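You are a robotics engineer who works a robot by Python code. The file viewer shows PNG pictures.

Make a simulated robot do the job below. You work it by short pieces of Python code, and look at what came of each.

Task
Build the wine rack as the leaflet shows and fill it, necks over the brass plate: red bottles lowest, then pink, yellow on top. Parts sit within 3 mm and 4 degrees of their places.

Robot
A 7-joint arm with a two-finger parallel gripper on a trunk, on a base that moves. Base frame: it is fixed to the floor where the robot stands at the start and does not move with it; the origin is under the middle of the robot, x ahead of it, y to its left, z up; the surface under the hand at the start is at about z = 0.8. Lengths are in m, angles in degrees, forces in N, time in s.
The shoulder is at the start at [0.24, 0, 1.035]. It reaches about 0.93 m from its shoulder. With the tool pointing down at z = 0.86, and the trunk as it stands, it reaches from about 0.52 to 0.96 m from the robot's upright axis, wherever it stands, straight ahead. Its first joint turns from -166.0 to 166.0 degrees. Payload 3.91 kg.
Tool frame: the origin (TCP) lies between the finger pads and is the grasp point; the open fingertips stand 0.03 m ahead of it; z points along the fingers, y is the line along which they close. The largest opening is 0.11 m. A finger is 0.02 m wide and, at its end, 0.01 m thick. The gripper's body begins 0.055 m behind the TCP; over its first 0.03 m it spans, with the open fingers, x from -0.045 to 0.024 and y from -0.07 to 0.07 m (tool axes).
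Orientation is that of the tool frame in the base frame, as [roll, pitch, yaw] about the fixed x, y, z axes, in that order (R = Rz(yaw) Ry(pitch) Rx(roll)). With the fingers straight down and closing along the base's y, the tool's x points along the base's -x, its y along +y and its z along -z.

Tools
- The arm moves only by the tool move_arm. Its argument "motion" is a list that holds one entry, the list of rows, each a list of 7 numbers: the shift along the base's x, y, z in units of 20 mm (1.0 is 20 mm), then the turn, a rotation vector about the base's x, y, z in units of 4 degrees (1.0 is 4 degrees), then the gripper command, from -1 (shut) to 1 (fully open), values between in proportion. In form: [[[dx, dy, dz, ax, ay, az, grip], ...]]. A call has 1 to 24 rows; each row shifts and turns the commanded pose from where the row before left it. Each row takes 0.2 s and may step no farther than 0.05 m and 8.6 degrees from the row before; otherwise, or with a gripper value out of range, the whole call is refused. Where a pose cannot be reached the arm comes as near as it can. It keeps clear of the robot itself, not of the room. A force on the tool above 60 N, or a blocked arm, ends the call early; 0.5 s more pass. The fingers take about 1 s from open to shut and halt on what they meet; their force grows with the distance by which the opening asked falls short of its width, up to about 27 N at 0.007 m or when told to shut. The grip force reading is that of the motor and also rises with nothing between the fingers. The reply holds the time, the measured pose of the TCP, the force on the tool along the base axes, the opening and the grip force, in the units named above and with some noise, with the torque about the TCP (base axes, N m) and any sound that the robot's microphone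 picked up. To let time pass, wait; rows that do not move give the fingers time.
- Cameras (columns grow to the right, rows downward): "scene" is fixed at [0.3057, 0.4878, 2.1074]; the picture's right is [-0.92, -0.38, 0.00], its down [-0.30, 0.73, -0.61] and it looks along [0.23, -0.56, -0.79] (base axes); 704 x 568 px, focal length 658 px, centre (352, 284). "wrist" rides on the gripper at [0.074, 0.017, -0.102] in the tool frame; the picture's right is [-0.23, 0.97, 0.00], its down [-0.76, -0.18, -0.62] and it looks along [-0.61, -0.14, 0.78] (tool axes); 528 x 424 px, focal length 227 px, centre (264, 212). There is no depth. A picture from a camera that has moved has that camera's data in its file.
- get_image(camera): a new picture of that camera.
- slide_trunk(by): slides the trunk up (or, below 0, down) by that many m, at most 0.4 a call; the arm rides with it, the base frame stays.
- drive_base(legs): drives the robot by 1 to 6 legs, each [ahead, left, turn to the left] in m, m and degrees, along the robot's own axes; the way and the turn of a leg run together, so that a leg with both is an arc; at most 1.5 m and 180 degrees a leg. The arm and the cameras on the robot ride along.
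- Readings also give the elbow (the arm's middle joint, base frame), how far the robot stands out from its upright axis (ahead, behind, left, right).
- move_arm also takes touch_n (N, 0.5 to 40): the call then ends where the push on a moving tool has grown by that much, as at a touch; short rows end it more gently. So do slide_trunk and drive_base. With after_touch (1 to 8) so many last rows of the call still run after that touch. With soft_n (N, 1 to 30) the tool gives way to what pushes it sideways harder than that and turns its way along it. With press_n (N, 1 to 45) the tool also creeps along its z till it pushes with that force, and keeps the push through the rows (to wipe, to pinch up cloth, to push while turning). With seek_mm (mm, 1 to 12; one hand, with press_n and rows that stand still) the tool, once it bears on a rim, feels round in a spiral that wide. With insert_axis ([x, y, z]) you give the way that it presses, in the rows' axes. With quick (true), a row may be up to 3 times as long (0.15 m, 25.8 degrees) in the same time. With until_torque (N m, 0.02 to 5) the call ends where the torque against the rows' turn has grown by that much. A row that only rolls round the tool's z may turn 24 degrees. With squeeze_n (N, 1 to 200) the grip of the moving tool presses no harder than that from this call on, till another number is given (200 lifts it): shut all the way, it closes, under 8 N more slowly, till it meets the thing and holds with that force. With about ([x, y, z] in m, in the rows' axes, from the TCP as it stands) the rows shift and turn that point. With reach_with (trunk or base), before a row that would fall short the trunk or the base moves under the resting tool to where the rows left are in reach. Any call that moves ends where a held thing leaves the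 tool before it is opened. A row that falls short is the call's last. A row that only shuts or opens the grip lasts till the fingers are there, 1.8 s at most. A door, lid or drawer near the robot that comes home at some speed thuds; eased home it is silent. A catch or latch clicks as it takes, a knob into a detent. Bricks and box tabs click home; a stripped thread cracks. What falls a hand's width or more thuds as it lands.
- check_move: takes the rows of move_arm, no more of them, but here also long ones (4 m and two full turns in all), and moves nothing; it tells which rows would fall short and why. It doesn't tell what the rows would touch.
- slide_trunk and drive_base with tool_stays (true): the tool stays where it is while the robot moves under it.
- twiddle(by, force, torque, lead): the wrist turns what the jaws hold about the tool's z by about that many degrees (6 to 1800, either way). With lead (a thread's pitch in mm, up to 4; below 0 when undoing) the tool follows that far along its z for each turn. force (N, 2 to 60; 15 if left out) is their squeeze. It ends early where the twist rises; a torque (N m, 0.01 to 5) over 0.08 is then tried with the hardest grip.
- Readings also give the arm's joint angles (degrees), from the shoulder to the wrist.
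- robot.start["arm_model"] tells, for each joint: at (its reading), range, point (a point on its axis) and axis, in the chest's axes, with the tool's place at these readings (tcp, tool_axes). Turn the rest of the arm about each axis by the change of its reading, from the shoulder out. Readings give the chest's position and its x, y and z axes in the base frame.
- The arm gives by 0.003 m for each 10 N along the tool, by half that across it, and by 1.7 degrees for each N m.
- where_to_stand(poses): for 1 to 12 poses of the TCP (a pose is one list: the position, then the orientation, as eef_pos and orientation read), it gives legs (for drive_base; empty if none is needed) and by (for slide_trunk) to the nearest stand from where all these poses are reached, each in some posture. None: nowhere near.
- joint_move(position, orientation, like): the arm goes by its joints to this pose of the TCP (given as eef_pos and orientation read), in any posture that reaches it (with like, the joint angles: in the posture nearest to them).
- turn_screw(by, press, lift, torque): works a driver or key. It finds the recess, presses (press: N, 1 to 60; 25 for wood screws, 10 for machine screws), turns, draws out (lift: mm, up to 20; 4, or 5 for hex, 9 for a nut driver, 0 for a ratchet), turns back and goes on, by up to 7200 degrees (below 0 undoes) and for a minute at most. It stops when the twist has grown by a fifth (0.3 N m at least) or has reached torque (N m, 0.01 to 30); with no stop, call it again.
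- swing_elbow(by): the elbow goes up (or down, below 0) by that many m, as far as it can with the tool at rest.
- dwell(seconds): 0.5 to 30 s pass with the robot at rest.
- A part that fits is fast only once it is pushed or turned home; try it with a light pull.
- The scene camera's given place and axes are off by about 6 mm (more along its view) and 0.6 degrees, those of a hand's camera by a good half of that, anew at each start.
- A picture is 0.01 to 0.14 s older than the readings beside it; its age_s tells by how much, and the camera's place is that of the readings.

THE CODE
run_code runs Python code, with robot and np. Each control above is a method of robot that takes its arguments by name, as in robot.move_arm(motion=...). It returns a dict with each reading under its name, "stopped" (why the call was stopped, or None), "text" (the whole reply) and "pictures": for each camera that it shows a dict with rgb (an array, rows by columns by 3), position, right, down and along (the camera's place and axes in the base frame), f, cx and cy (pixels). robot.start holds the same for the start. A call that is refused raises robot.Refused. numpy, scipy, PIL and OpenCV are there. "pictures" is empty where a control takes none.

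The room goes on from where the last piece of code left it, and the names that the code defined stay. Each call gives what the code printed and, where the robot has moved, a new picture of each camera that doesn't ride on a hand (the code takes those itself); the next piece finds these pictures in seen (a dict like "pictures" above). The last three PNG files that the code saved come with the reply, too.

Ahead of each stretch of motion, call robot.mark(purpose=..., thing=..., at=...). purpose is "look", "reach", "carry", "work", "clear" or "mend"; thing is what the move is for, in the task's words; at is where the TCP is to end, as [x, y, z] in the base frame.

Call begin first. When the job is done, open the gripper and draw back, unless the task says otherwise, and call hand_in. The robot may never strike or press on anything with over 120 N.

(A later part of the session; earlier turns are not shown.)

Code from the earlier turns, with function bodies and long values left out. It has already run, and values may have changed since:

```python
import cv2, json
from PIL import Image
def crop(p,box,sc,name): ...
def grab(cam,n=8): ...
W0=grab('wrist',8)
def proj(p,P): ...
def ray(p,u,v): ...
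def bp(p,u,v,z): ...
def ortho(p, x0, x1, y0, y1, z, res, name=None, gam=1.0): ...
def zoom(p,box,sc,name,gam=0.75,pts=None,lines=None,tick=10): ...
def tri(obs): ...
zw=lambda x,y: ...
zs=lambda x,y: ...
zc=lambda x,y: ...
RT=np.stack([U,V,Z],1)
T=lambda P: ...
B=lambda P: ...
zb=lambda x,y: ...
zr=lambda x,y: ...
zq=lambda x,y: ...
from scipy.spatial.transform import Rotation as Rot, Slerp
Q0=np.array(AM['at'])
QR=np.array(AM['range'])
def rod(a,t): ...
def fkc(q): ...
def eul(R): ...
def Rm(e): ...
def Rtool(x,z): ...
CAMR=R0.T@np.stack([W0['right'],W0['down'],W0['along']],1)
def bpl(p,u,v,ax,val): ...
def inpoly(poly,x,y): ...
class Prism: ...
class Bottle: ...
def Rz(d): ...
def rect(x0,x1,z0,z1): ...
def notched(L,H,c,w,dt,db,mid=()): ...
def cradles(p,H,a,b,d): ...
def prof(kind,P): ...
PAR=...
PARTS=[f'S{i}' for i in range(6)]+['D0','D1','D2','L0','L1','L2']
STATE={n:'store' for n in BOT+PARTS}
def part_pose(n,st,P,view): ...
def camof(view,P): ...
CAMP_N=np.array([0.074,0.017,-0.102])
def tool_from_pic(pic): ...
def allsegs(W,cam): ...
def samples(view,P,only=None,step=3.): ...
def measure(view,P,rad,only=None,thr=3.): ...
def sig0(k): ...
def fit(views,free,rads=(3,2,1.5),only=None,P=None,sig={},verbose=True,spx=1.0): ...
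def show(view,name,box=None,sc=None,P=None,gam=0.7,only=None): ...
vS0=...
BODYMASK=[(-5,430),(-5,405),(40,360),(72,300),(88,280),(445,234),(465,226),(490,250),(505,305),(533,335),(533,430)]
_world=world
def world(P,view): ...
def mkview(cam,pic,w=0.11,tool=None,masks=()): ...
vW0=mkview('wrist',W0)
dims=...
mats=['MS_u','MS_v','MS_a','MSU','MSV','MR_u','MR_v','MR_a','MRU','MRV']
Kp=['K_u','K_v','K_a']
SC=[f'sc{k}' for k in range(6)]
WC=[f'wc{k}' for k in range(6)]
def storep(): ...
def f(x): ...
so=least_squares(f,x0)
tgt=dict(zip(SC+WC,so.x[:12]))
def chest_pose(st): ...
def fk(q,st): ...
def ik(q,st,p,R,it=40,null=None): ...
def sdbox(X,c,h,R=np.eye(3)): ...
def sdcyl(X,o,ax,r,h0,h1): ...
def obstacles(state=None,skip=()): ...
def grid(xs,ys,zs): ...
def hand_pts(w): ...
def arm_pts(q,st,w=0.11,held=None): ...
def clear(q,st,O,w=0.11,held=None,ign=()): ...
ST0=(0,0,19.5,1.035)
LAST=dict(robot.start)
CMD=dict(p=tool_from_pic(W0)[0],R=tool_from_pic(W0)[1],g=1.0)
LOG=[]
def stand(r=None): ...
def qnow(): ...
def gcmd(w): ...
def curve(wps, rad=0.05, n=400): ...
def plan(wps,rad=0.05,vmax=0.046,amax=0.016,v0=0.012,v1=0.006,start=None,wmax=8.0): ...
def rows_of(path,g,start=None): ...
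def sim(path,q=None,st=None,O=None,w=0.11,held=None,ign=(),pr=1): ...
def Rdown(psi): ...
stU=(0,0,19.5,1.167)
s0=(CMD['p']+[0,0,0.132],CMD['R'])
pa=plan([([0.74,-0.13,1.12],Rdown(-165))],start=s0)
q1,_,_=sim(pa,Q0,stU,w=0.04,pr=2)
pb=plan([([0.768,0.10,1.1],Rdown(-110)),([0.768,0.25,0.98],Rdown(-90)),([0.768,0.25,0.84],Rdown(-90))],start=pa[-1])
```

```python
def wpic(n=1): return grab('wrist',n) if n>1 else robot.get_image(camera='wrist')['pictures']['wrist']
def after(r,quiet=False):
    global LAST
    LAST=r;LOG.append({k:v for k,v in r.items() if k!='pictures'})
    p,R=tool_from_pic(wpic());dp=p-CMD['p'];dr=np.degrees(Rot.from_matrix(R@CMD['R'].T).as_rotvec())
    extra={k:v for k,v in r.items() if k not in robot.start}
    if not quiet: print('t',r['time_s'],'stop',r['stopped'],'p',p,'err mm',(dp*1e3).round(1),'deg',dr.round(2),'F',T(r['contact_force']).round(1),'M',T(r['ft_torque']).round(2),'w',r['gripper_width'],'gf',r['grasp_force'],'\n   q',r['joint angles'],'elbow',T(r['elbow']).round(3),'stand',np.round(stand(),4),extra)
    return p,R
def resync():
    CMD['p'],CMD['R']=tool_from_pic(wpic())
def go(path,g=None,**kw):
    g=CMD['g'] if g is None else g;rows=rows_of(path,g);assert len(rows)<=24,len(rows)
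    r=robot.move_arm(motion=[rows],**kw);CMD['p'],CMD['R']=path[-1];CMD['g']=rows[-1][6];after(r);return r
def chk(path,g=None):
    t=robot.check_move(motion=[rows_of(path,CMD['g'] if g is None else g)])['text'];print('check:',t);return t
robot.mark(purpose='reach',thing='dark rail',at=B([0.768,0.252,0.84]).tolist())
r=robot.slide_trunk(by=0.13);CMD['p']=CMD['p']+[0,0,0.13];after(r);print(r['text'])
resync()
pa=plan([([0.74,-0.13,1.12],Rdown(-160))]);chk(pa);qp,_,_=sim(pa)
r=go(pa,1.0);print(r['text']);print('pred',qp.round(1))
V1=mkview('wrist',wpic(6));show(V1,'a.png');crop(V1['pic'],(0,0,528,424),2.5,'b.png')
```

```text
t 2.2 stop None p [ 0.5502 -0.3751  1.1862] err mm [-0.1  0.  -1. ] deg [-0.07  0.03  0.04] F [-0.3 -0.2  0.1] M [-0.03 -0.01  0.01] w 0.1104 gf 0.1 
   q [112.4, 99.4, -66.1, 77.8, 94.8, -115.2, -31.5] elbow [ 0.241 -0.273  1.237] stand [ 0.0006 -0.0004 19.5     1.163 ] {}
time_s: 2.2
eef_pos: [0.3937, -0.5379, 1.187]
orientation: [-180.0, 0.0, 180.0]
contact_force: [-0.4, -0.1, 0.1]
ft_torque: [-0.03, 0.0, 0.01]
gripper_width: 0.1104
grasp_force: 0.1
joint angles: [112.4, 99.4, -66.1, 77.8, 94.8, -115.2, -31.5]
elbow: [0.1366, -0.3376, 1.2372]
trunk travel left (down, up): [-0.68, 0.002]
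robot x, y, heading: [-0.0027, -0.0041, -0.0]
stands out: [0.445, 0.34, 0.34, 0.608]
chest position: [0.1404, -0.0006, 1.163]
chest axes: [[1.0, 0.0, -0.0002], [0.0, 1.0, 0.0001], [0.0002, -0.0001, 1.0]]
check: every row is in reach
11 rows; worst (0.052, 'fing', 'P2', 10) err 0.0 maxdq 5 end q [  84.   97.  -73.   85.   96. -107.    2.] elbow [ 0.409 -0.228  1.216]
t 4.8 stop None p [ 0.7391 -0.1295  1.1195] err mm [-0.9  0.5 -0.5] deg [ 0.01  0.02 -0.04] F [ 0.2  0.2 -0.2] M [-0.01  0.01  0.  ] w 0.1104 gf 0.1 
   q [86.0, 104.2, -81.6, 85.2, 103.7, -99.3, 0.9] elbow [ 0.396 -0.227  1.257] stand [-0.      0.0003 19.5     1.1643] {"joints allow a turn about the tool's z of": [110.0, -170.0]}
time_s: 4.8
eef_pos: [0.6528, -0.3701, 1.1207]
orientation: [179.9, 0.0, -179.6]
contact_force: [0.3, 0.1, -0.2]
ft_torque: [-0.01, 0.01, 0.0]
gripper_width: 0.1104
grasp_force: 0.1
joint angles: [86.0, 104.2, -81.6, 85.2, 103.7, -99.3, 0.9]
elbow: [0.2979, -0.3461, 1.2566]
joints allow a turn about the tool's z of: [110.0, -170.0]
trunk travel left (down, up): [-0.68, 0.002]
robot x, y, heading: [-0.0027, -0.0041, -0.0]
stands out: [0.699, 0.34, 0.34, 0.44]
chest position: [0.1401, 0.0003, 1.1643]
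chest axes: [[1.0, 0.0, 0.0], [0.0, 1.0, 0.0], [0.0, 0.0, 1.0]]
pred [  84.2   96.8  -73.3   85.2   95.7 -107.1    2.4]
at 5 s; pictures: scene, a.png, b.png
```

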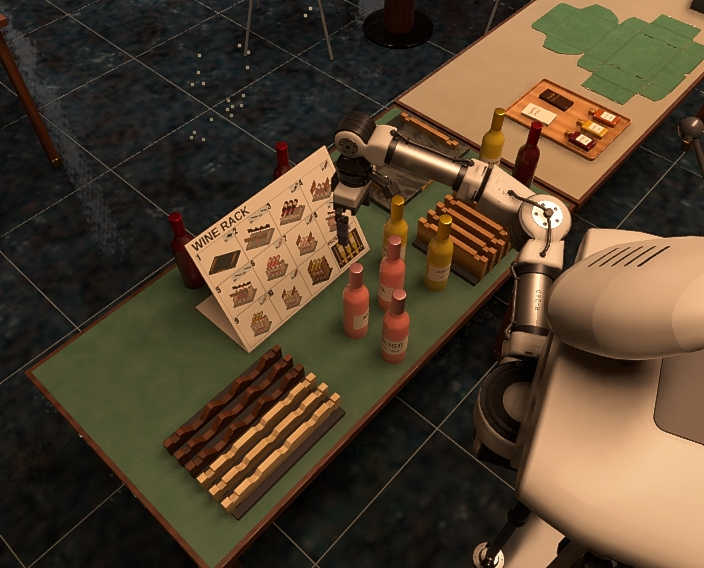

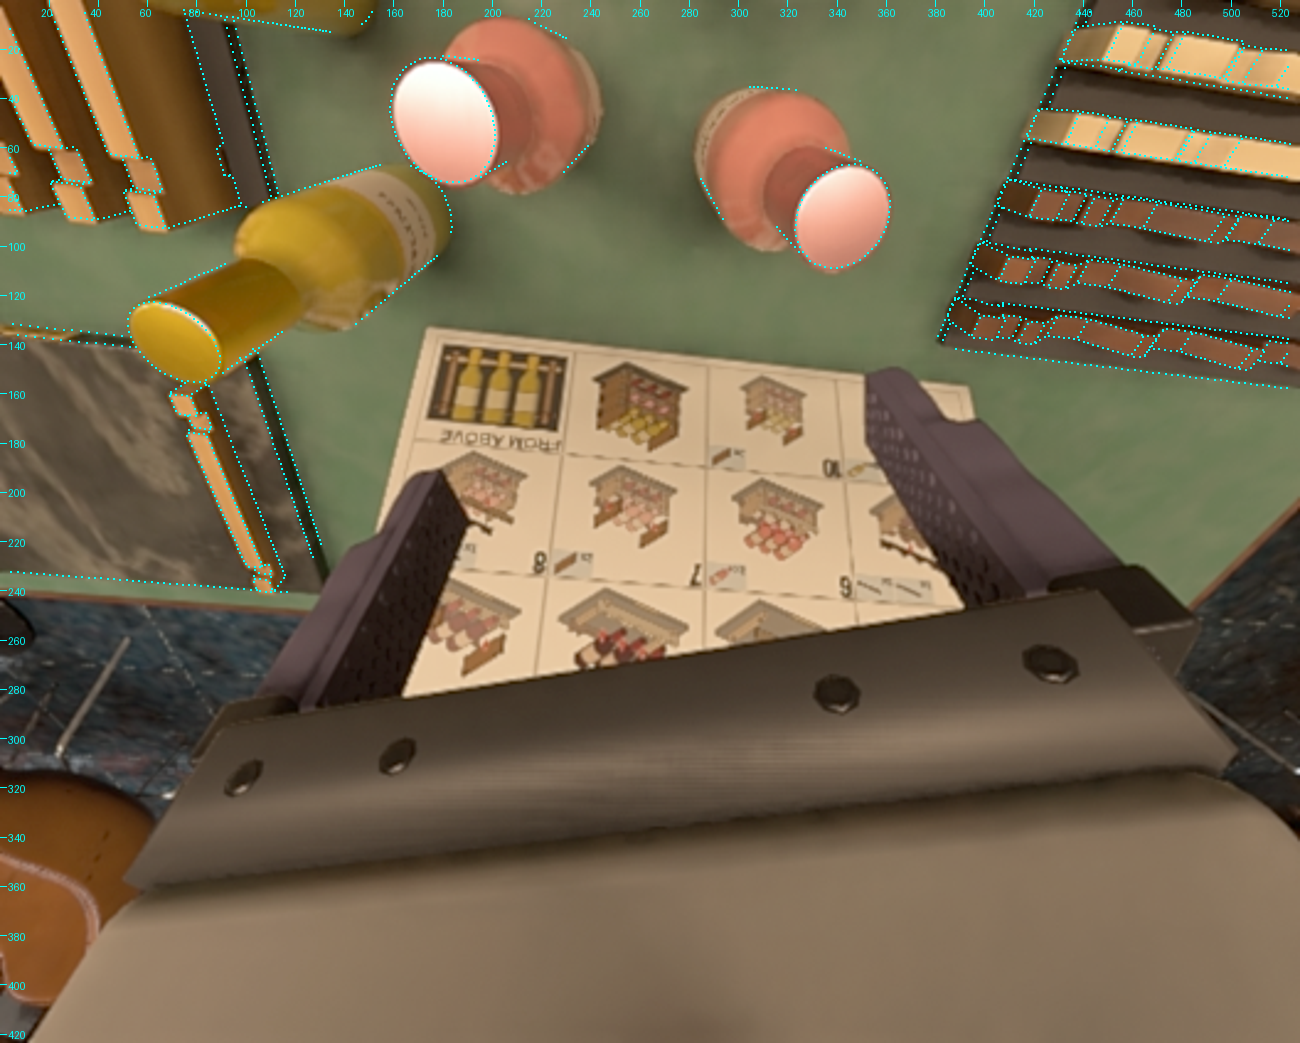

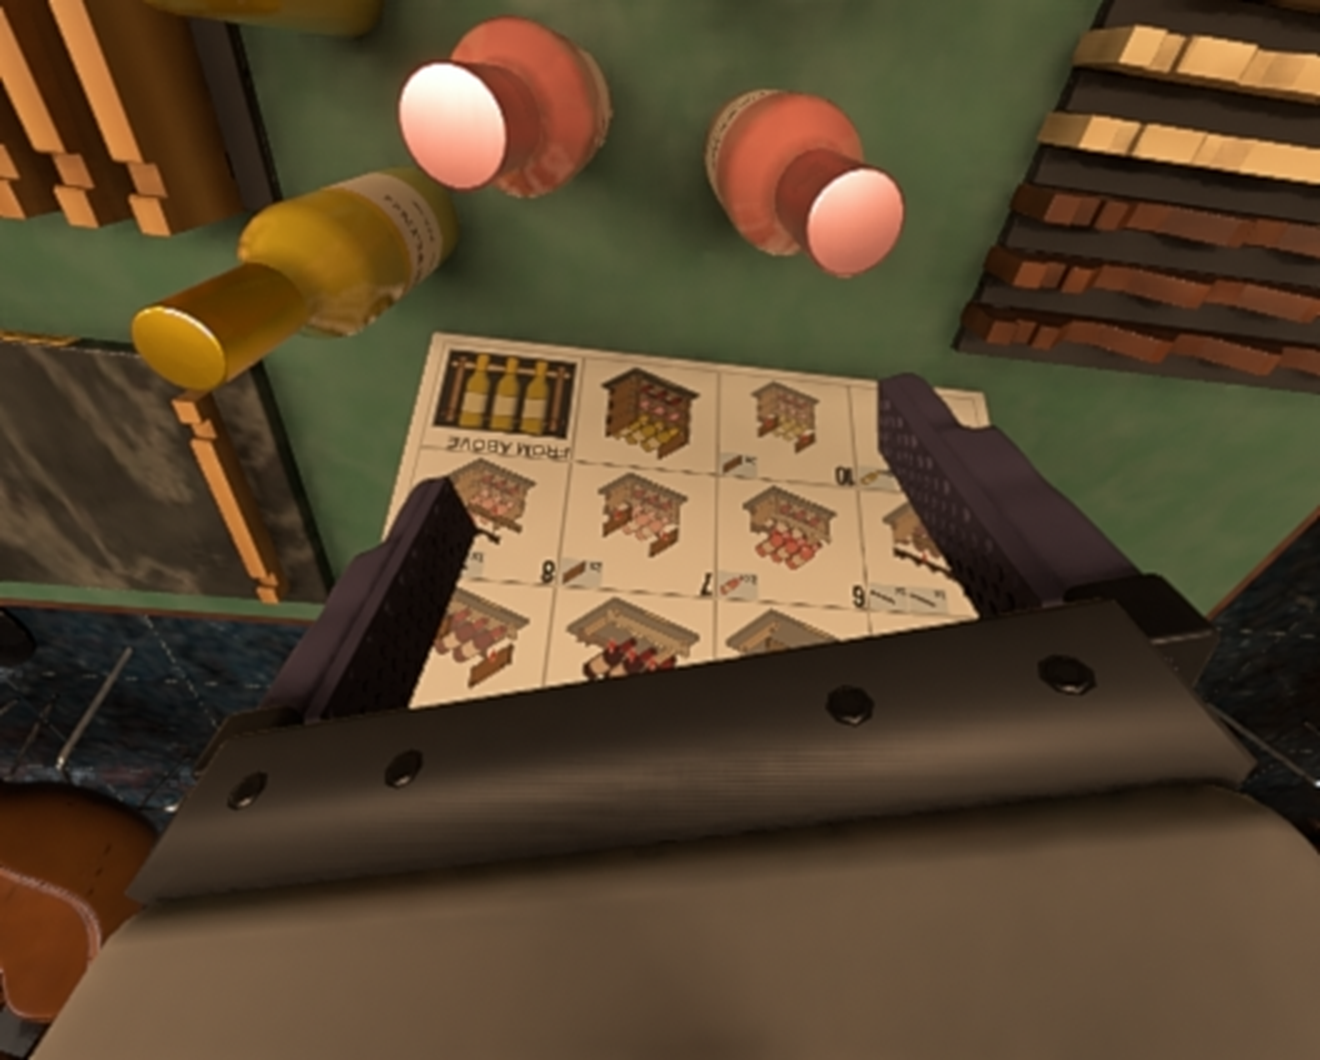

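```python
def armmask(view,q,st,w,held=None):
    cam=camof(view,PAR);M=[]
    for n,X,r in arm_pts(q,st,w,held):
        uv=proj(cam,X);d=(X-cam['position'])@cam['along'];rr=(r+0.012)*cam['f']/d;t=np.linspace(0,2*np.pi,12)
        pts=(uv[:,None]+rr[:,None,None]*np.c_[np.cos(t),np.sin(t)]).reshape(-1,2).astype(np.float32)
        M.append(cv2.convexHull(pts)[:,0])
    return M
def sview(n=8):
    v=mkview('scene',grab('scene',n));v['tool']=tool_from_pic(wpic())
    if 'hand' in STATE.values(): v['p'],v['R']=v['tool'];v['w']=LAST['gripper_width']
    v['masks']+=armmask(v,qnow(),stand(),LAST['gripper_width']);return v
vS1=sview();V1['rs']=1.5
ALLV=[vS0,vW0,vS1,V1]
fit(ALLV,SC+WC+['zt']+dims+mats+Kp+storep(),rads=(2,1.5,1.,1.),sig=dict(mt=0.001))
# leaflet plane
cam=camof(V1,PAR);cs=camof(vS0,PAR)
a=bp(cs,249,353,PAR['zt']);b=bp(cs,370,249.4,PAR['zt']);print(a,b)
for h in (0.25,0.26,0.27): print(bp(cs,184.4,245.4,PAR['zt']+h),bp(cs,324.8,145.4,PAR['zt']+h))
c=bp(cs,324.8,145.4,PAR['zt']+0.26);ex=(b-a)/np.linalg.norm(b-a);ey=c-b;ey-=ex*(ey@ex);Lh=np.linalg.norm(ey);ey/=Lh
def leafrect(cam,x0,x1,y0,y1,res):
    xs=np.arange(x0,x1,res);ys=np.arange(y1,y0,-res);Y,X=np.meshgrid(ys,xs,indexing='ij')
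    uv=proj(cam,a+X[...,None]*ex+Y[...,None]*ey).astype(np.float32)
    return cv2.remap(cam['rgb'],uv[...,0]-.5,uv[...,1]-.5,cv2.INTER_LANCZOS4)
Image.fromarray(leafrect(cam,0.2,0.43,0,0.1,0.00016)).save('a.png')
Image.fromarray(leafrect(cam,0.0,0.43,0,0.25,0.0003)).save('b.png')
zoom(vS1['pic'],(310,100,430,280),6,'c.png')
```

```text
n [2164, 1429, 1761, 1541] med|e| [0.12, 0.21, 0.12, 0.2]
sc0=-0.0006±0.0024, sc1=-0.0012±0.0026, sc2=0.0000±0.0027, sc3=-0.2829±0.0608, sc4=0.0345±0.0693, sc5=-0.1336±0.0392, wc0=-0.0002±0.0017, wc1=0.0002±0.0023, wc2=0.0003±0.0025, wc3=0.2670±0.0540, wc4=-0.0106±0.0478, wc5=0.4978±0.0322, zt=0.8021±0.0030, th=0.0146±0.0001, nw=0.0155±0.0003, nd=0.0079±0.0002, sL=0.2049±0.0003, sH=0.0705±0.0005, sc=0.0777±0.0002, lH=0.0217±0.0004, pt=0.0177±0.0005, rL=0.3200±0.0005, rc=0.1352±0.0002, bp=0.0800±0.0002, dH=0.0390±0.0004, da=0.0354±0.0002, db=0.0112±0.0002, dd=0.0246±0.0005, gH=0.0390±0.0004, ga=0.0149±0.0002, gb=0.0050±0.0003, gd=0.0098±0.0006, br=0.0289±0.0001, bn=0.0142±0.0001, bH=0.2349±0.0007, pU=0.2501±0.0007, pV=0.3517±0.0007, mt=0.0103±0.0004, MS_u=0.6558±0.0018, MS_v=-0.4878±0.0019, MS_a=-0.3197±0.1416, MSU=0.2008±0.0010, MSV=0.2364±0.0013, MR_u=0.6786±0.0017, MR_v=0.2534±0.0018, MR_a=-0.2323±0.0983, MRU=0.2354±0.0004, MRV=0.3084±0.0008, K_u=0.9836±0.0019, K_v=-0.5930±0.0019, K_a=-0.1892±0.1006, S0_u=0.6551±0.0017, S0_v=-0.3970±0.0017, S0_a=-0.2599±0.1192, S1_u=0.6551±0.0017, S1_v=-0.4330±0.0017, S1_a=-0.2593±0.1209, S2_u=0.6549±0.0018, S2_v=-0.4691±0.0017, S2_a=-0.2517±0.1502, S3_u=0.6547±0.0018, S3_v=-0.5051±0.0018, S3_a=-0.2214±0.2752, S4_u=0.6545±0.0018, S4_v=-0.5413±0.0017, S4_a=-0.2479±0.2113, S5_u=0.6544±0.0018, S5_v=-0.5773±0.0017, S5_a=-0.2479±0.1653, D0_u=0.7674±0.0017, D0_v=0.2528±0.0018, D0_a=-0.2080±0.0992, D1_u=0.7315±0.0017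, D1_v=0.2530±0.0017, D1_a=-0.2007±0.0940, D2_u=0.6955±0.0017, D2_v=0.2531±0.0017, D2_a=-0.2026±0.0987, L0_u=0.5877±0.0017, L0_v=0.2536±0.0017, L0_a=-0.2354±0.0948, L1_u=0.6237±0.0017, L1_v=0.2534±0.0017, L1_a=-0.1958±0.0815, L2_u=0.6597±0.0017, L2_v=0.2532±0.0017, L2_a=-0.1613±0.0819, P1_u=0.5807±0.0017, P1_v=-0.0855±0.0018, P2_u=0.6900±0.0017, P2_v=-0.0778±0.0017, P3_u=0.6799±0.0017, P3_v=-0.1910±0.0017, Y1_u=0.6353±0.0017, Y1_v=-0.3131±0.0017, Y2_u=0.7508±0.0017, Y2_v=-0.2871±0.0018, Y3_u=0.7600±0.0019, Y3_v=-0.7057±0.0020, R1_u=0.6604±0.0018, R1_v=-0.7237±0.0019, R2_u=1.0770±0.0077, R2_v=-0.2380±0.0065, R3_u=1.0844±0.0022, R3_v=0.0829±0.0019
[0.829  0.1349 0.8021] [ 0.8277 -0.2873  0.8021]
[0.9901 0.1294 1.0521] [ 0.9876 -0.2968  1.0521]
[0.9819 0.1335 1.0621] [ 0.9795 -0.2887  1.0621]
[0.9737 0.1376 1.0721] [ 0.9713 -0.2806  1.0721]
at 5 s; pictures: a.png, b.png, c.png
```

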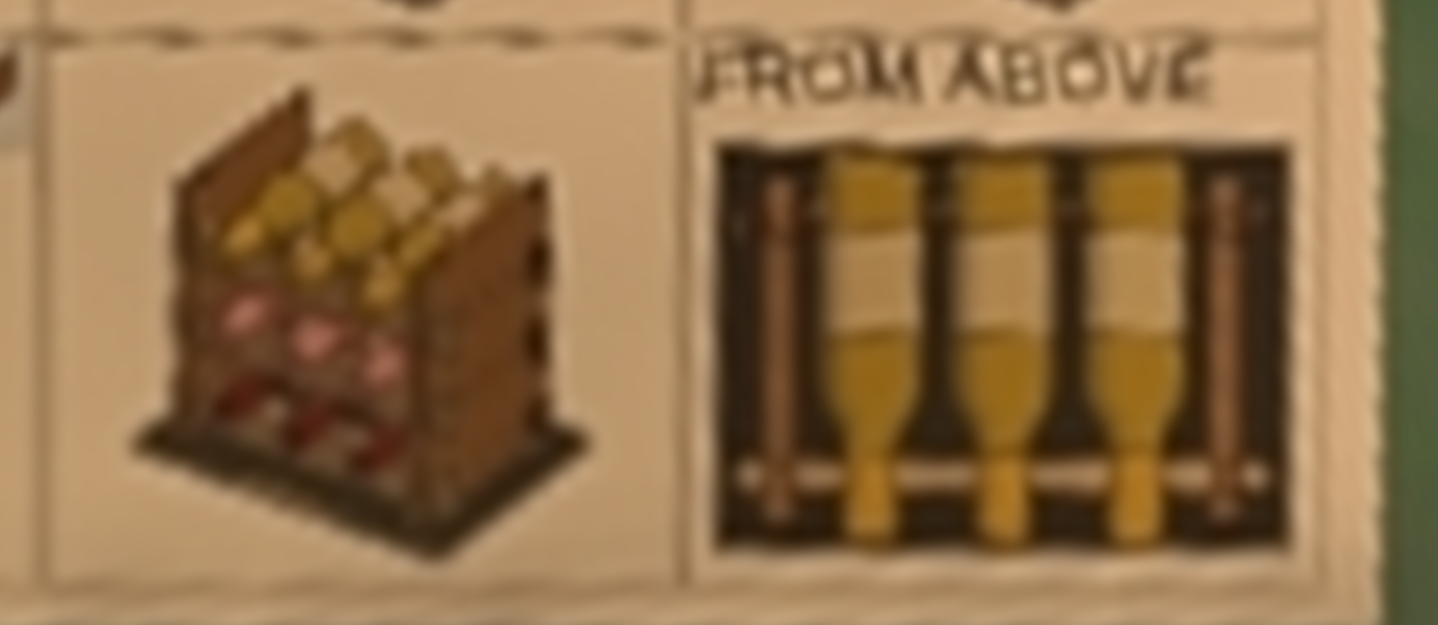

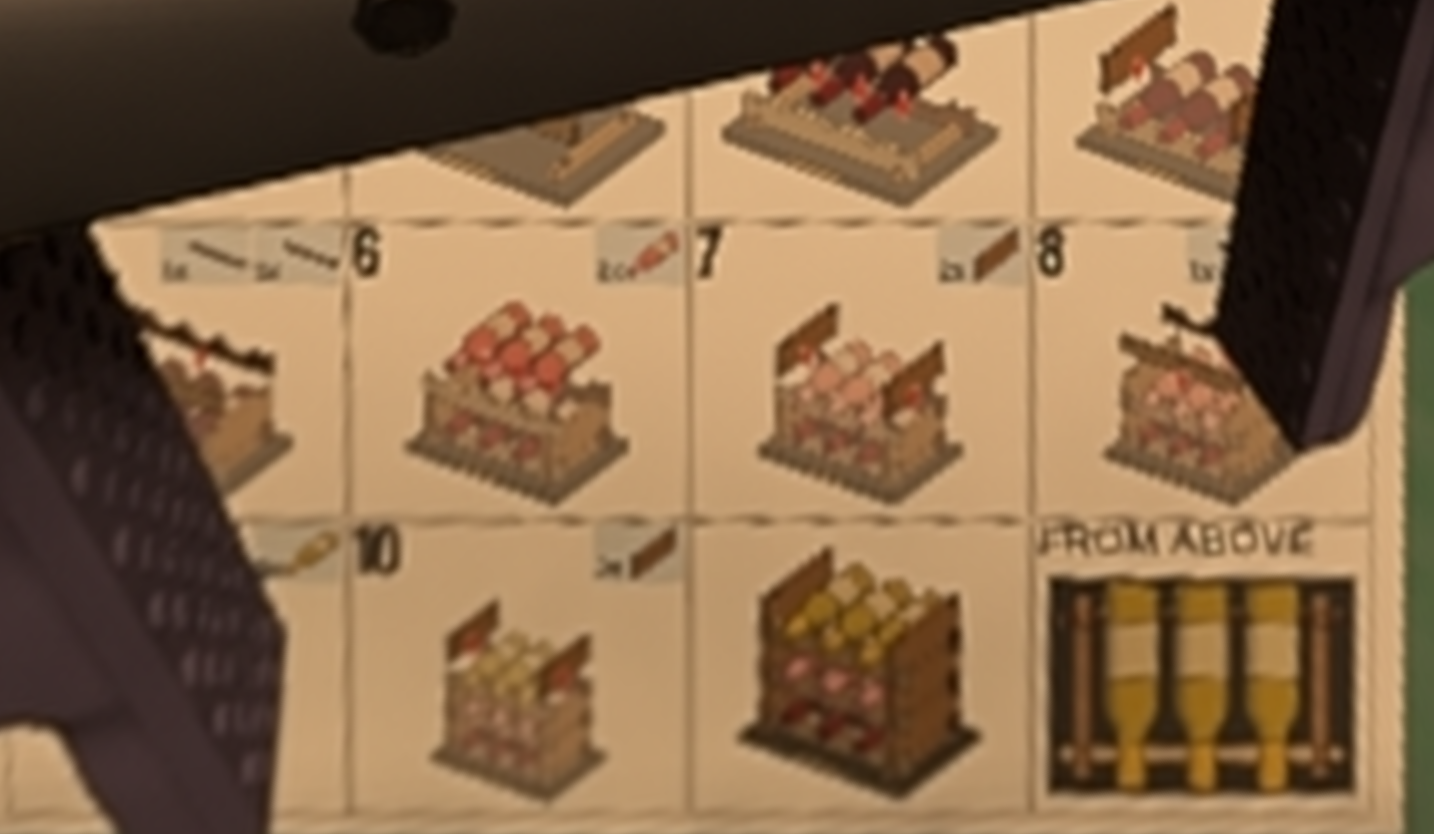

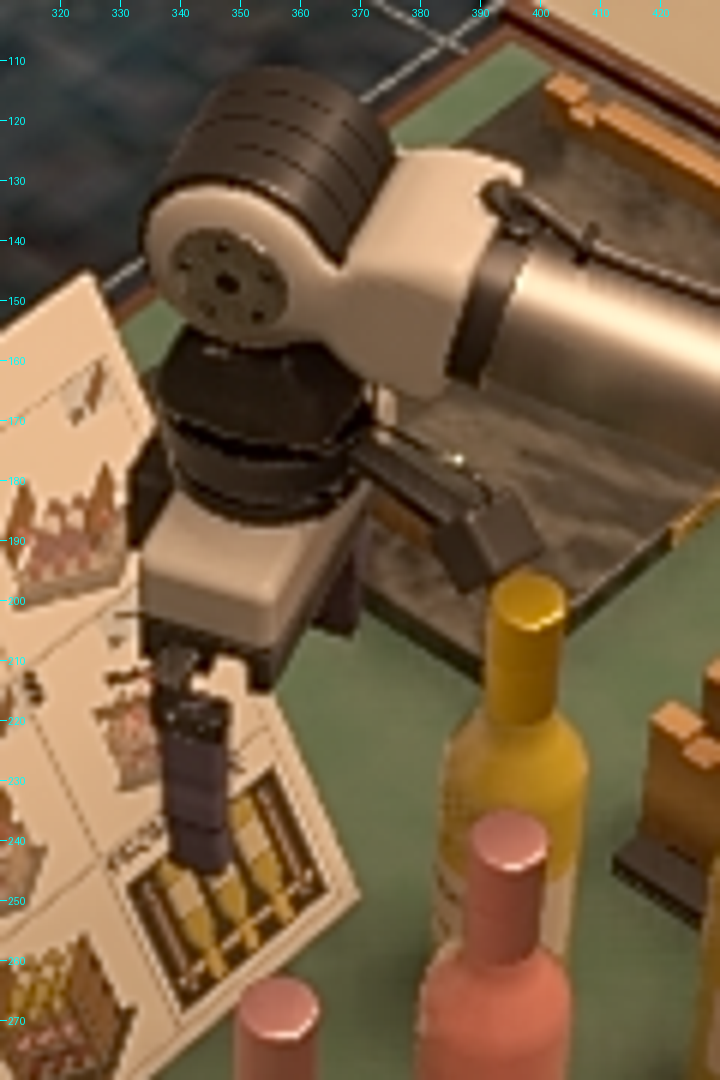

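```python
cs=camof(vS1,PAR);pT,RTl=vS1['tool']
ct=dict(cs,position=RTl.T@(cs['position']-pT),right=RTl.T@cs['right'],down=RTl.T@cs['down'],along=RTl.T@cs['along'])
z6=lambda x,y:(310+x/6,100+y/6)
for q,y in [((172,862),.063),((228,874),.063),((170,820),.066),((226,832),.066),((162,725),.068),((315,628),-.055),((355,637),-.055),((462,592),.03),((542,550),.03),((515,490),0.0),((437,535),.03),((142,612),.065),((270,640),.065),((128,530),0.02)]:
    print(q,bpl(ct,*z6(*q),1,y))
cs0=camof(vS0,PAR);pT,RTl=vW0['p'],vW0['R']
ct0=dict(cs0,position=RTl.T@(cs0['position']-pT),right=RTl.T@cs0['right'],down=RTl.T@cs0['down'],along=RTl.T@cs0['along'])
print([bpl(ct0,*zs(*q),1,.063) for q in [(757,735),(845,753)]])
pb=plan([([0.768,0.08,1.11],Rdown(-115)),([0.7674,0.2528,0.96],Rdown(-90.2))],rad=0.08);chk(pb);qp,_,_=sim(pb,w=0.05)
pc=plan([([0.7674,0.2528,0.84],Rdown(-90.2))],start=pb[-1]);sim(pc,qp,w=0.026,O=obstacles(skip=['D0','D1','table']))
L=[]
vv=dict(cam='wrist',pic=dict(V1['pic']),state=dict(STATE),w=0.03,masks=[BODYMASK])
def fakeview(p,R,w=0.03,state=None):
    Rb=RT@R;Rc=Rb@CAMR;pic=dict(rgb=np.full((424,528,3),40,np.uint8),position=B(p)+Rb@CAMP_N,right=Rc[:,0],down=Rc[:,1],along=Rc[:,2],f=227.,cx=264.,cy=212.)
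    v=mkview('wrist',pic,w);v['state']=state or dict(STATE);return v
show(fakeview(*pb[-1]),'a.png',sc=1.5)
```

```text
(172, 862) [-0.0111  0.063   0.0257]
(228, 874) [0.0093 0.063  0.0229]
(170, 820) [-0.0102  0.066   0.0007]
(226, 832) [ 0.0099  0.066  -0.002 ]
(162, 725) [-0.0114  0.068  -0.0473]
(315, 628) [-0.0059 -0.055   0.0238]
(355, 637) [ 0.0092 -0.055   0.0224]
(462, 592) [ 0.0749  0.03   -0.1054]
(542, 550) [ 0.0995  0.03   -0.133 ]
(515, 490) [ 0.0805  0.     -0.1242]
(437, 535) [ 0.0657  0.03   -0.1267]
(142, 612) [-0.0187  0.065  -0.0934]
(270, 640) [ 0.0246  0.065  -0.0979]
(128, 530) [-0.0431  0.02   -0.079 ]
[array([-0.0108,  0.063 ,  0.0273]), array([0.0082, 0.063 , 0.0247])]
check: every row is in reach
14 rows; worst (0.054, 'fing', 'P2', 1) err 0.0 maxdq 4 end q [ 46.  92. -92.  88.  92. -88. -28.] elbow [ 0.565 -0.047  1.177]
6 rows; worst (0.017, 'elbow', 'P1', 5) err 0.0 maxdq 2 end q [  44.   83. -100.   85.   84.  -79.  -29.] elbow [ 0.565 -0.038  1.116]
at 5 s; pictures: scene, a.png
```

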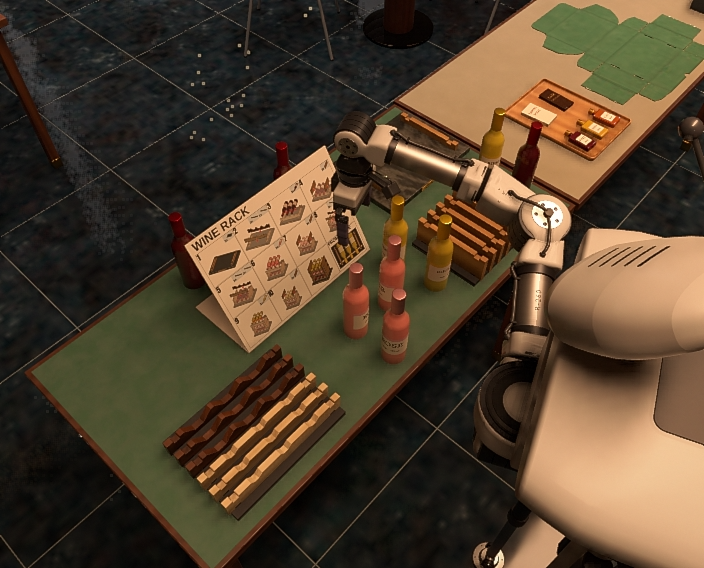

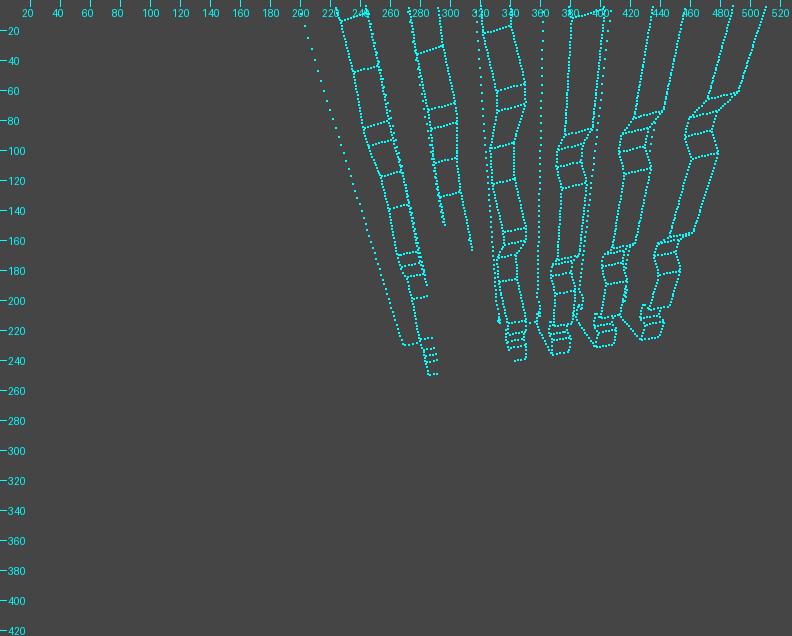

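```python
def hand_pts(w):
    return [('fing',grid([-.01,.01],[s*(w/2+d) for s in(-1,1) for d in(0,.008)],[.025,.012]),0.0),
    ('fing',grid([-.01,.01],[s*(w/2+d) for s in(-1,1) for d in(0,.013)],[0,-.015,-.03,-.045]),0.0),
    ('palm',grid([-.045,-.022,0,.024],np.linspace(-.07,.07,9),[-.055,-.07,-.085]),0.0),
    ('body',grid([-.04,-.005,.02],np.linspace(-.055,.055,5),[-.1,-.12]),0.012),
    ('cam',np.array([[.083,.017,-.12],[.055,.012,-.135]]),0.025),
    ('flange',np.array([[0,0,-.14],[0,0,-.165]]),0.045)]
r=go(pb,gcmd(0.028));print('pred',qp.round(1))
V2=mkview('wrist',wpic(6),LAST['gripper_width']);V2['rs']=2;vS2=sview()
ALLV+=[V2,vS2]
for i,v in enumerate(ALLV):
    v['id']=i
fit(ALLV,SC+WC+['zt']+dims+mats+Kp+storep(),rads=(2,1.5,1.,1.),sig=dict(mt=0.001))
show(V2,'a.png');crop(V2['pic'],(180,0,528,300),4,'b.png')
```

```text
t 8.0 stop None p [0.7658 0.253  0.9609] err mm [-1.6  0.2  0.9] deg [-0.06 -0.03 -0.07] F [-0.4  0.1 -0.4] M [-0.03  0.01 -0.01] w 0.0282 gf 0.0 
   q [45.6, 92.4, -92.4, 87.7, 92.6, -87.7, -28.2] elbow [ 0.562 -0.045  1.18 ] stand [ 0.0001 -0.0001 19.5     1.1649] {"joints allow a turn about the tool's z of": [200.0, -140.0]}
pred [ 45.7  92.2 -92.2  87.7  92.3 -87.9 -28.3]
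n [2155, 1432, 1757, 1543, 1449, 2107] med|e| [0.12, 0.22, 0.12, 0.2, 0.19, 0.11]
sc0=0.0021±0.0015, sc1=-0.0025±0.0021, sc2=-0.0029±0.0025, sc3=-0.3975±0.0511, sc4=-0.0222±0.0574, sc5=-0.1848±0.0339, wc0=-0.0007±0.0003, wc1=-0.0012±0.0018, wc2=0.0002±0.0023, wc3=0.3756±0.0451, wc4=0.0601±0.0433, wc5=0.5267±0.0300, zt=0.7987±0.0030, th=0.0144±0.0001, nw=0.0155±0.0002, nd=0.0080±0.0002, sL=0.2049±0.0003, sH=0.0713±0.0004, sc=0.0777±0.0002, lH=0.0218±0.0003, pt=0.0178±0.0005, rL=0.3207±0.0005, rc=0.1352±0.0002, bp=0.0802±0.0001, dH=0.0393±0.0003, da=0.0355±0.0001, db=0.0112±0.0001, dd=0.0247±0.0003, gH=0.0396±0.0003, ga=0.0150±0.0001, gb=0.0051±0.0001, gd=0.0099±0.0002, br=0.0289±0.0001, bn=0.0142±0.0001, bH=0.2373±0.0007, pU=0.2502±0.0006, pV=0.3520±0.0007, mt=0.0117±0.0004, MS_u=0.6546±0.0006, MS_v=-0.4889±0.0007, MS_a=-0.1630±0.1361, MSU=0.2010±0.0010, MSV=0.2353±0.0012, MR_u=0.6767±0.0003, MR_v=0.2546±0.0004, MR_a=-0.1627±0.0754, MRU=0.2355±0.0003, MRV=0.3082±0.0007, K_u=0.9833±0.0008, K_v=-0.5942±0.0007, K_a=-0.1076±0.0900, S0_u=0.6534±0.0004, S0_v=-0.3973±0.0003, S0_a=-0.1894±0.1151, S1_u=0.6534±0.0004, S1_v=-0.4332±0.0003, S1_a=-0.2102±0.1173, S2_u=0.6532±0.0005, S2_v=-0.4693±0.0004, S2_a=-0.1766±0.1432, S3_u=0.6531±0.0005, S3_v=-0.5053±0.0004, S3_a=-0.1458±0.2274, S4_u=0.6530±0.0005, S4_v=-0.5414±0.0004, S4_a=-0.1379±0.1887, S5_u=0.6529±0.0005, S5_v=-0.5774±0.0004, S5_a=-0.1384±0.1537, D0_u=0.7657±0.0003, D0_v=0.2537±0.0003, D0_a=-0.1169±0.0697, D1_u=0.7297±0.0003, D1_v=0.2537±0.0003, D1_a=-0.1579±0.0769, D2_u=0.6936±0.0002, D2_v=0.2538±0.0003, D2_a=-0.1623±0.0671, L0_u=0.5854±0.0002, L0_v=0.2540±0.0003, L0_a=-0.1729±0.0661, L1_u=0.6214±0.0002, L1_v=0.2539±0.0003, L1_a=-0.1343±0.0594, L2_u=0.6576±0.0002, L2_v=0.2539±0.0003, L2_a=-0.1095±0.0598, P1_u=0.5788±0.0003,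 P1_v=-0.0861±0.0005, P2_u=0.6885±0.0003, P2_v=-0.0782±0.0003, P3_u=0.6784±0.0004, P3_v=-0.1915±0.0003, Y1_u=0.6336±0.0004, Y1_v=-0.3136±0.0004, Y2_u=0.7492±0.0004, Y2_v=-0.2873±0.0005, Y3_u=0.7594±0.0009, Y3_v=-0.7070±0.0010, R1_u=0.6598±0.0007, R1_v=-0.7255±0.0009, R2_u=1.0764±0.0076, R2_v=-0.2380±0.0064, R3_u=1.0843±0.0014, R3_v=0.0833±0.0008
at 8 s; pictures: scene, a.png, b.png
```

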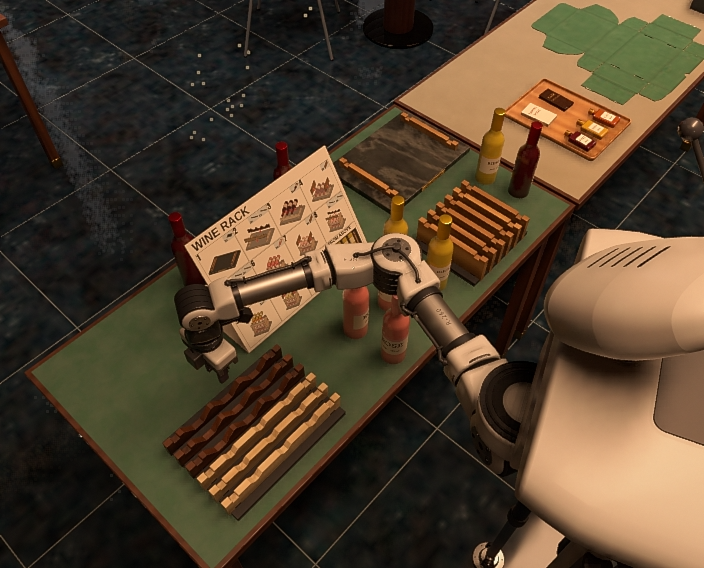

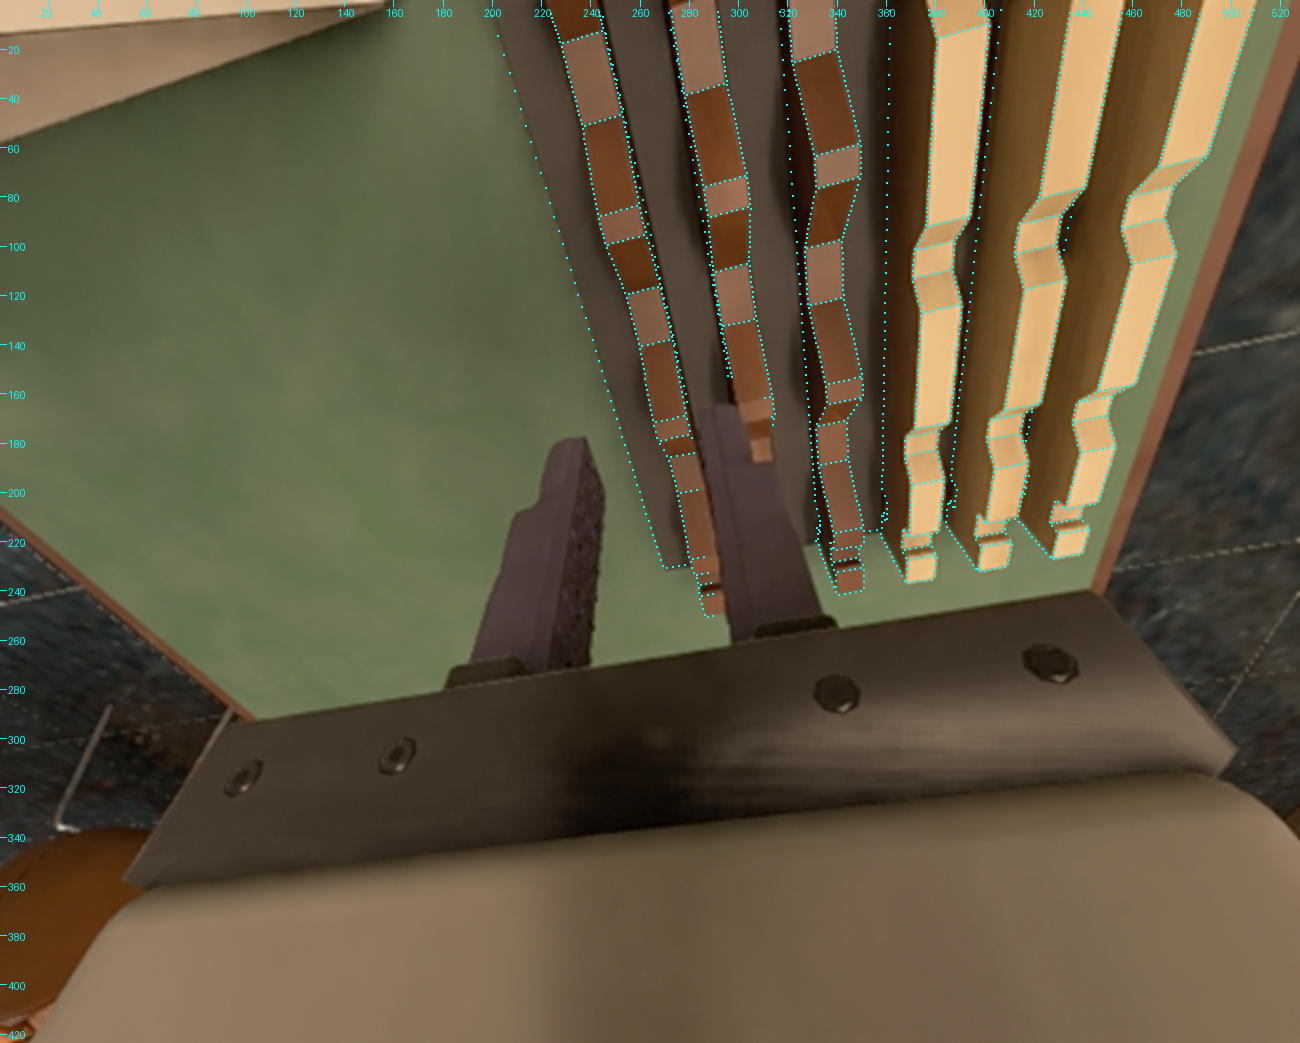

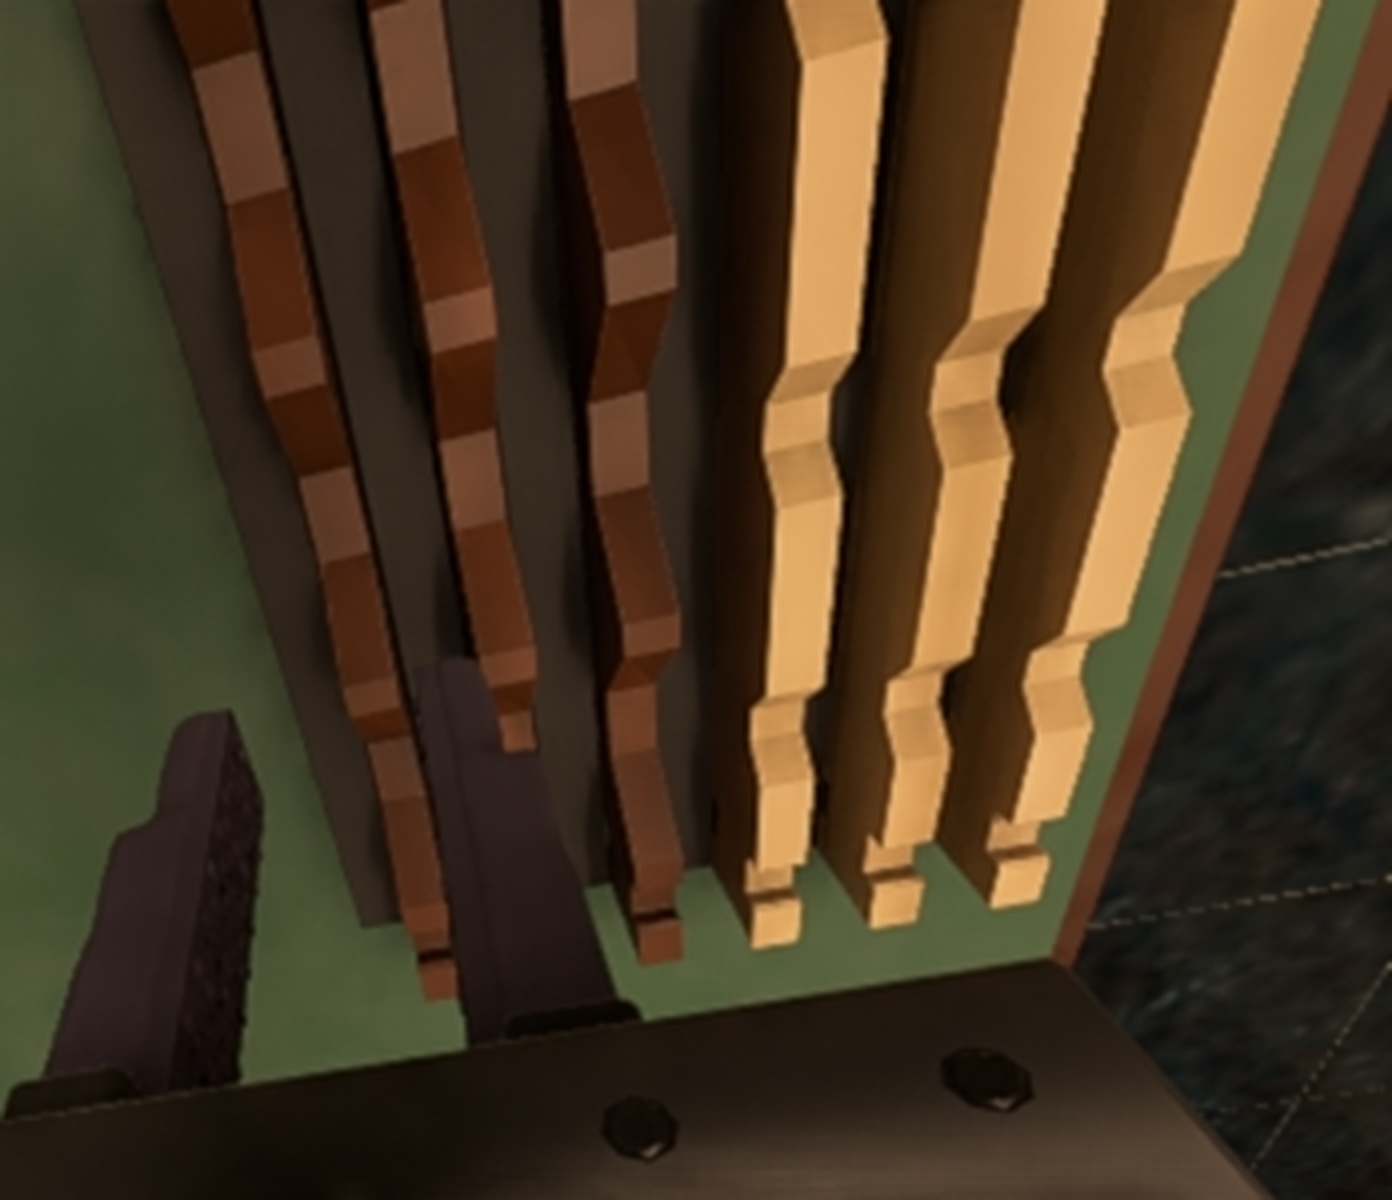

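```python
def toolcam(v):
    c=camof(v,PAR);p,R=v['p'],v['R']
    return dict(c,position=R.T@(c['position']-p),right=R.T@c['right'],down=R.T@c['down'],along=R.T@c['along'])
c=toolcam(V2)
def sh(c,dy): return dict(c,position=c['position']-np.array([0,dy,0]))
print(tri([(sh(c,-0.0552),(178.8,190.8)),(sh(c,-0.0141),(237.8,177.3)),(sh(c,0.0552),(351.4,152.6)),(sh(c,0.0141),(284.2,166.3))]))
VP=[]
for v in ALLV:
    if v['cam']=='wrist':
        for k in range(6): PAR[f"v{v['id']}_{k}"]=0.;VP.append(f"v{v['id']}_{k}")
Q=dict(PAR)
fit(ALLV,SC+WC+['zt']+dims+mats+Kp+storep()+VP,rads=(1.,1.),sig={**dict(mt=0.001),**{k:(0.001 if int(k[-1])<3 else 0.2) for k in VP}},P=Q,verbose=False)
print(np.array([Q[k] for k in VP]).reshape(-1,6),[round(Q[k],4) for k in WC+['zt','mt','D0_u','D0_v','D0_a']])
for r in LOG:
    print(T(r['eef_pos']),fk(np.array(r['joint angles']),stand(r))[0],fk(np.array(r['joint angles']),(0,0,19.5,1.1645))[0])
print(V1['p'],V2['p'])
```

```text
(array([ 0.0095, -0.0004,  0.0246]), [array([-0.2771, -0.5235]), array([ 0.9614, -0.2204]), array([ 0.6043, -0.3292]), array([-1.2477,  1.0985])])
[[ 0.0002  0.0001 -0.0009 -0.0525  0.0491  0.0353]
 [-0.0002 -0.0002  0.0004  0.096   0.0604 -0.0091]
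 [-0.     -0.0001  0.0004  0.0205  0.054  -0.1306]] [-0.0005, -0.0014, 0.0007, 0.293, 0.0714, 0.4662, 0.7984, 0.012, 0.7657, 0.2543, -0.1441]
[ 0.5507 -0.3756  1.187 ] [ 0.5512 -0.3762  1.1866] [ 0.5507 -0.3758  1.1881]
[ 0.7389 -0.131   1.1207] [ 0.7398 -0.1302  1.119 ] [ 0.7398 -0.1305  1.1192]
[0.7674 0.2513 0.9611] [0.7672 0.2531 0.9606] [0.7671 0.2531 0.9602]
[ 0.7391 -0.1295  1.1195] [0.7658 0.253  0.9609]
at 8 s; pictures: none, as the robot has not moved
```

```python
robot.mark(purpose='reach',thing='dark rail',at=B([0.7657,0.254,0.8375]).tolist())
resync();r=robot.swing_elbow(by=0.06);after(r);resync()
pc=plan([([0.7657,0.254,0.8378],Rdown(-90.14))],vmax=0.03,v1=0.003);qp,wo,_=sim(pc,w=0.028,O=obstacles(skip=['D0','D1','table']))
if wo[0]>0.03:
    r=go(pc)
    V3=mkview('wrist',wpic(6),LAST['gripper_width']);V3['rs']=2;show(V3,'a.png')
```

```text
t 8.9 stop None p [0.7656 0.2527 0.9615] err mm [-0.2 -0.3  0.5] deg [ 0.03 -0.05  0.  ] F [-0.5 -0.6 -0.3] M [-0.01  0.01  0.01] w 0.0282 gf 0.1 
   q [44.3, 102.5, -103.0, 87.8, 103.3, -77.8, -29.6] elbow [ 0.561 -0.038  1.233] stand [-0.     -0.0002 19.5     1.1645] {}
7 rows; worst (0.038, 'fing', 'D2', 5) err 0.0 maxdq 2 end q [  42.   93. -111.   85.   95.  -69.  -29.] elbow [ 0.572 -0.025  1.169]
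t 10.5 stop None p [0.7675 0.2522 0.8429] err mm [ 1.8 -1.8  5.1] deg [ 0.03 -0.18 -0.3 ] F [-1.3 -0.8  8.7] M [-0.12  0.22 -0.03] w 0.0285 gf 0.6 
   q [41.6, 93.3, -111.3, 84.4, 95.7, -69.1, -29.0] elbow [ 0.573 -0.026  1.173] stand [-0.0005 -0.0003 19.5057  1.1631] {"joints allow a turn about the tool's z of": [200.0, -140.0]}
at 11 s; pictures: scene, a.png
```

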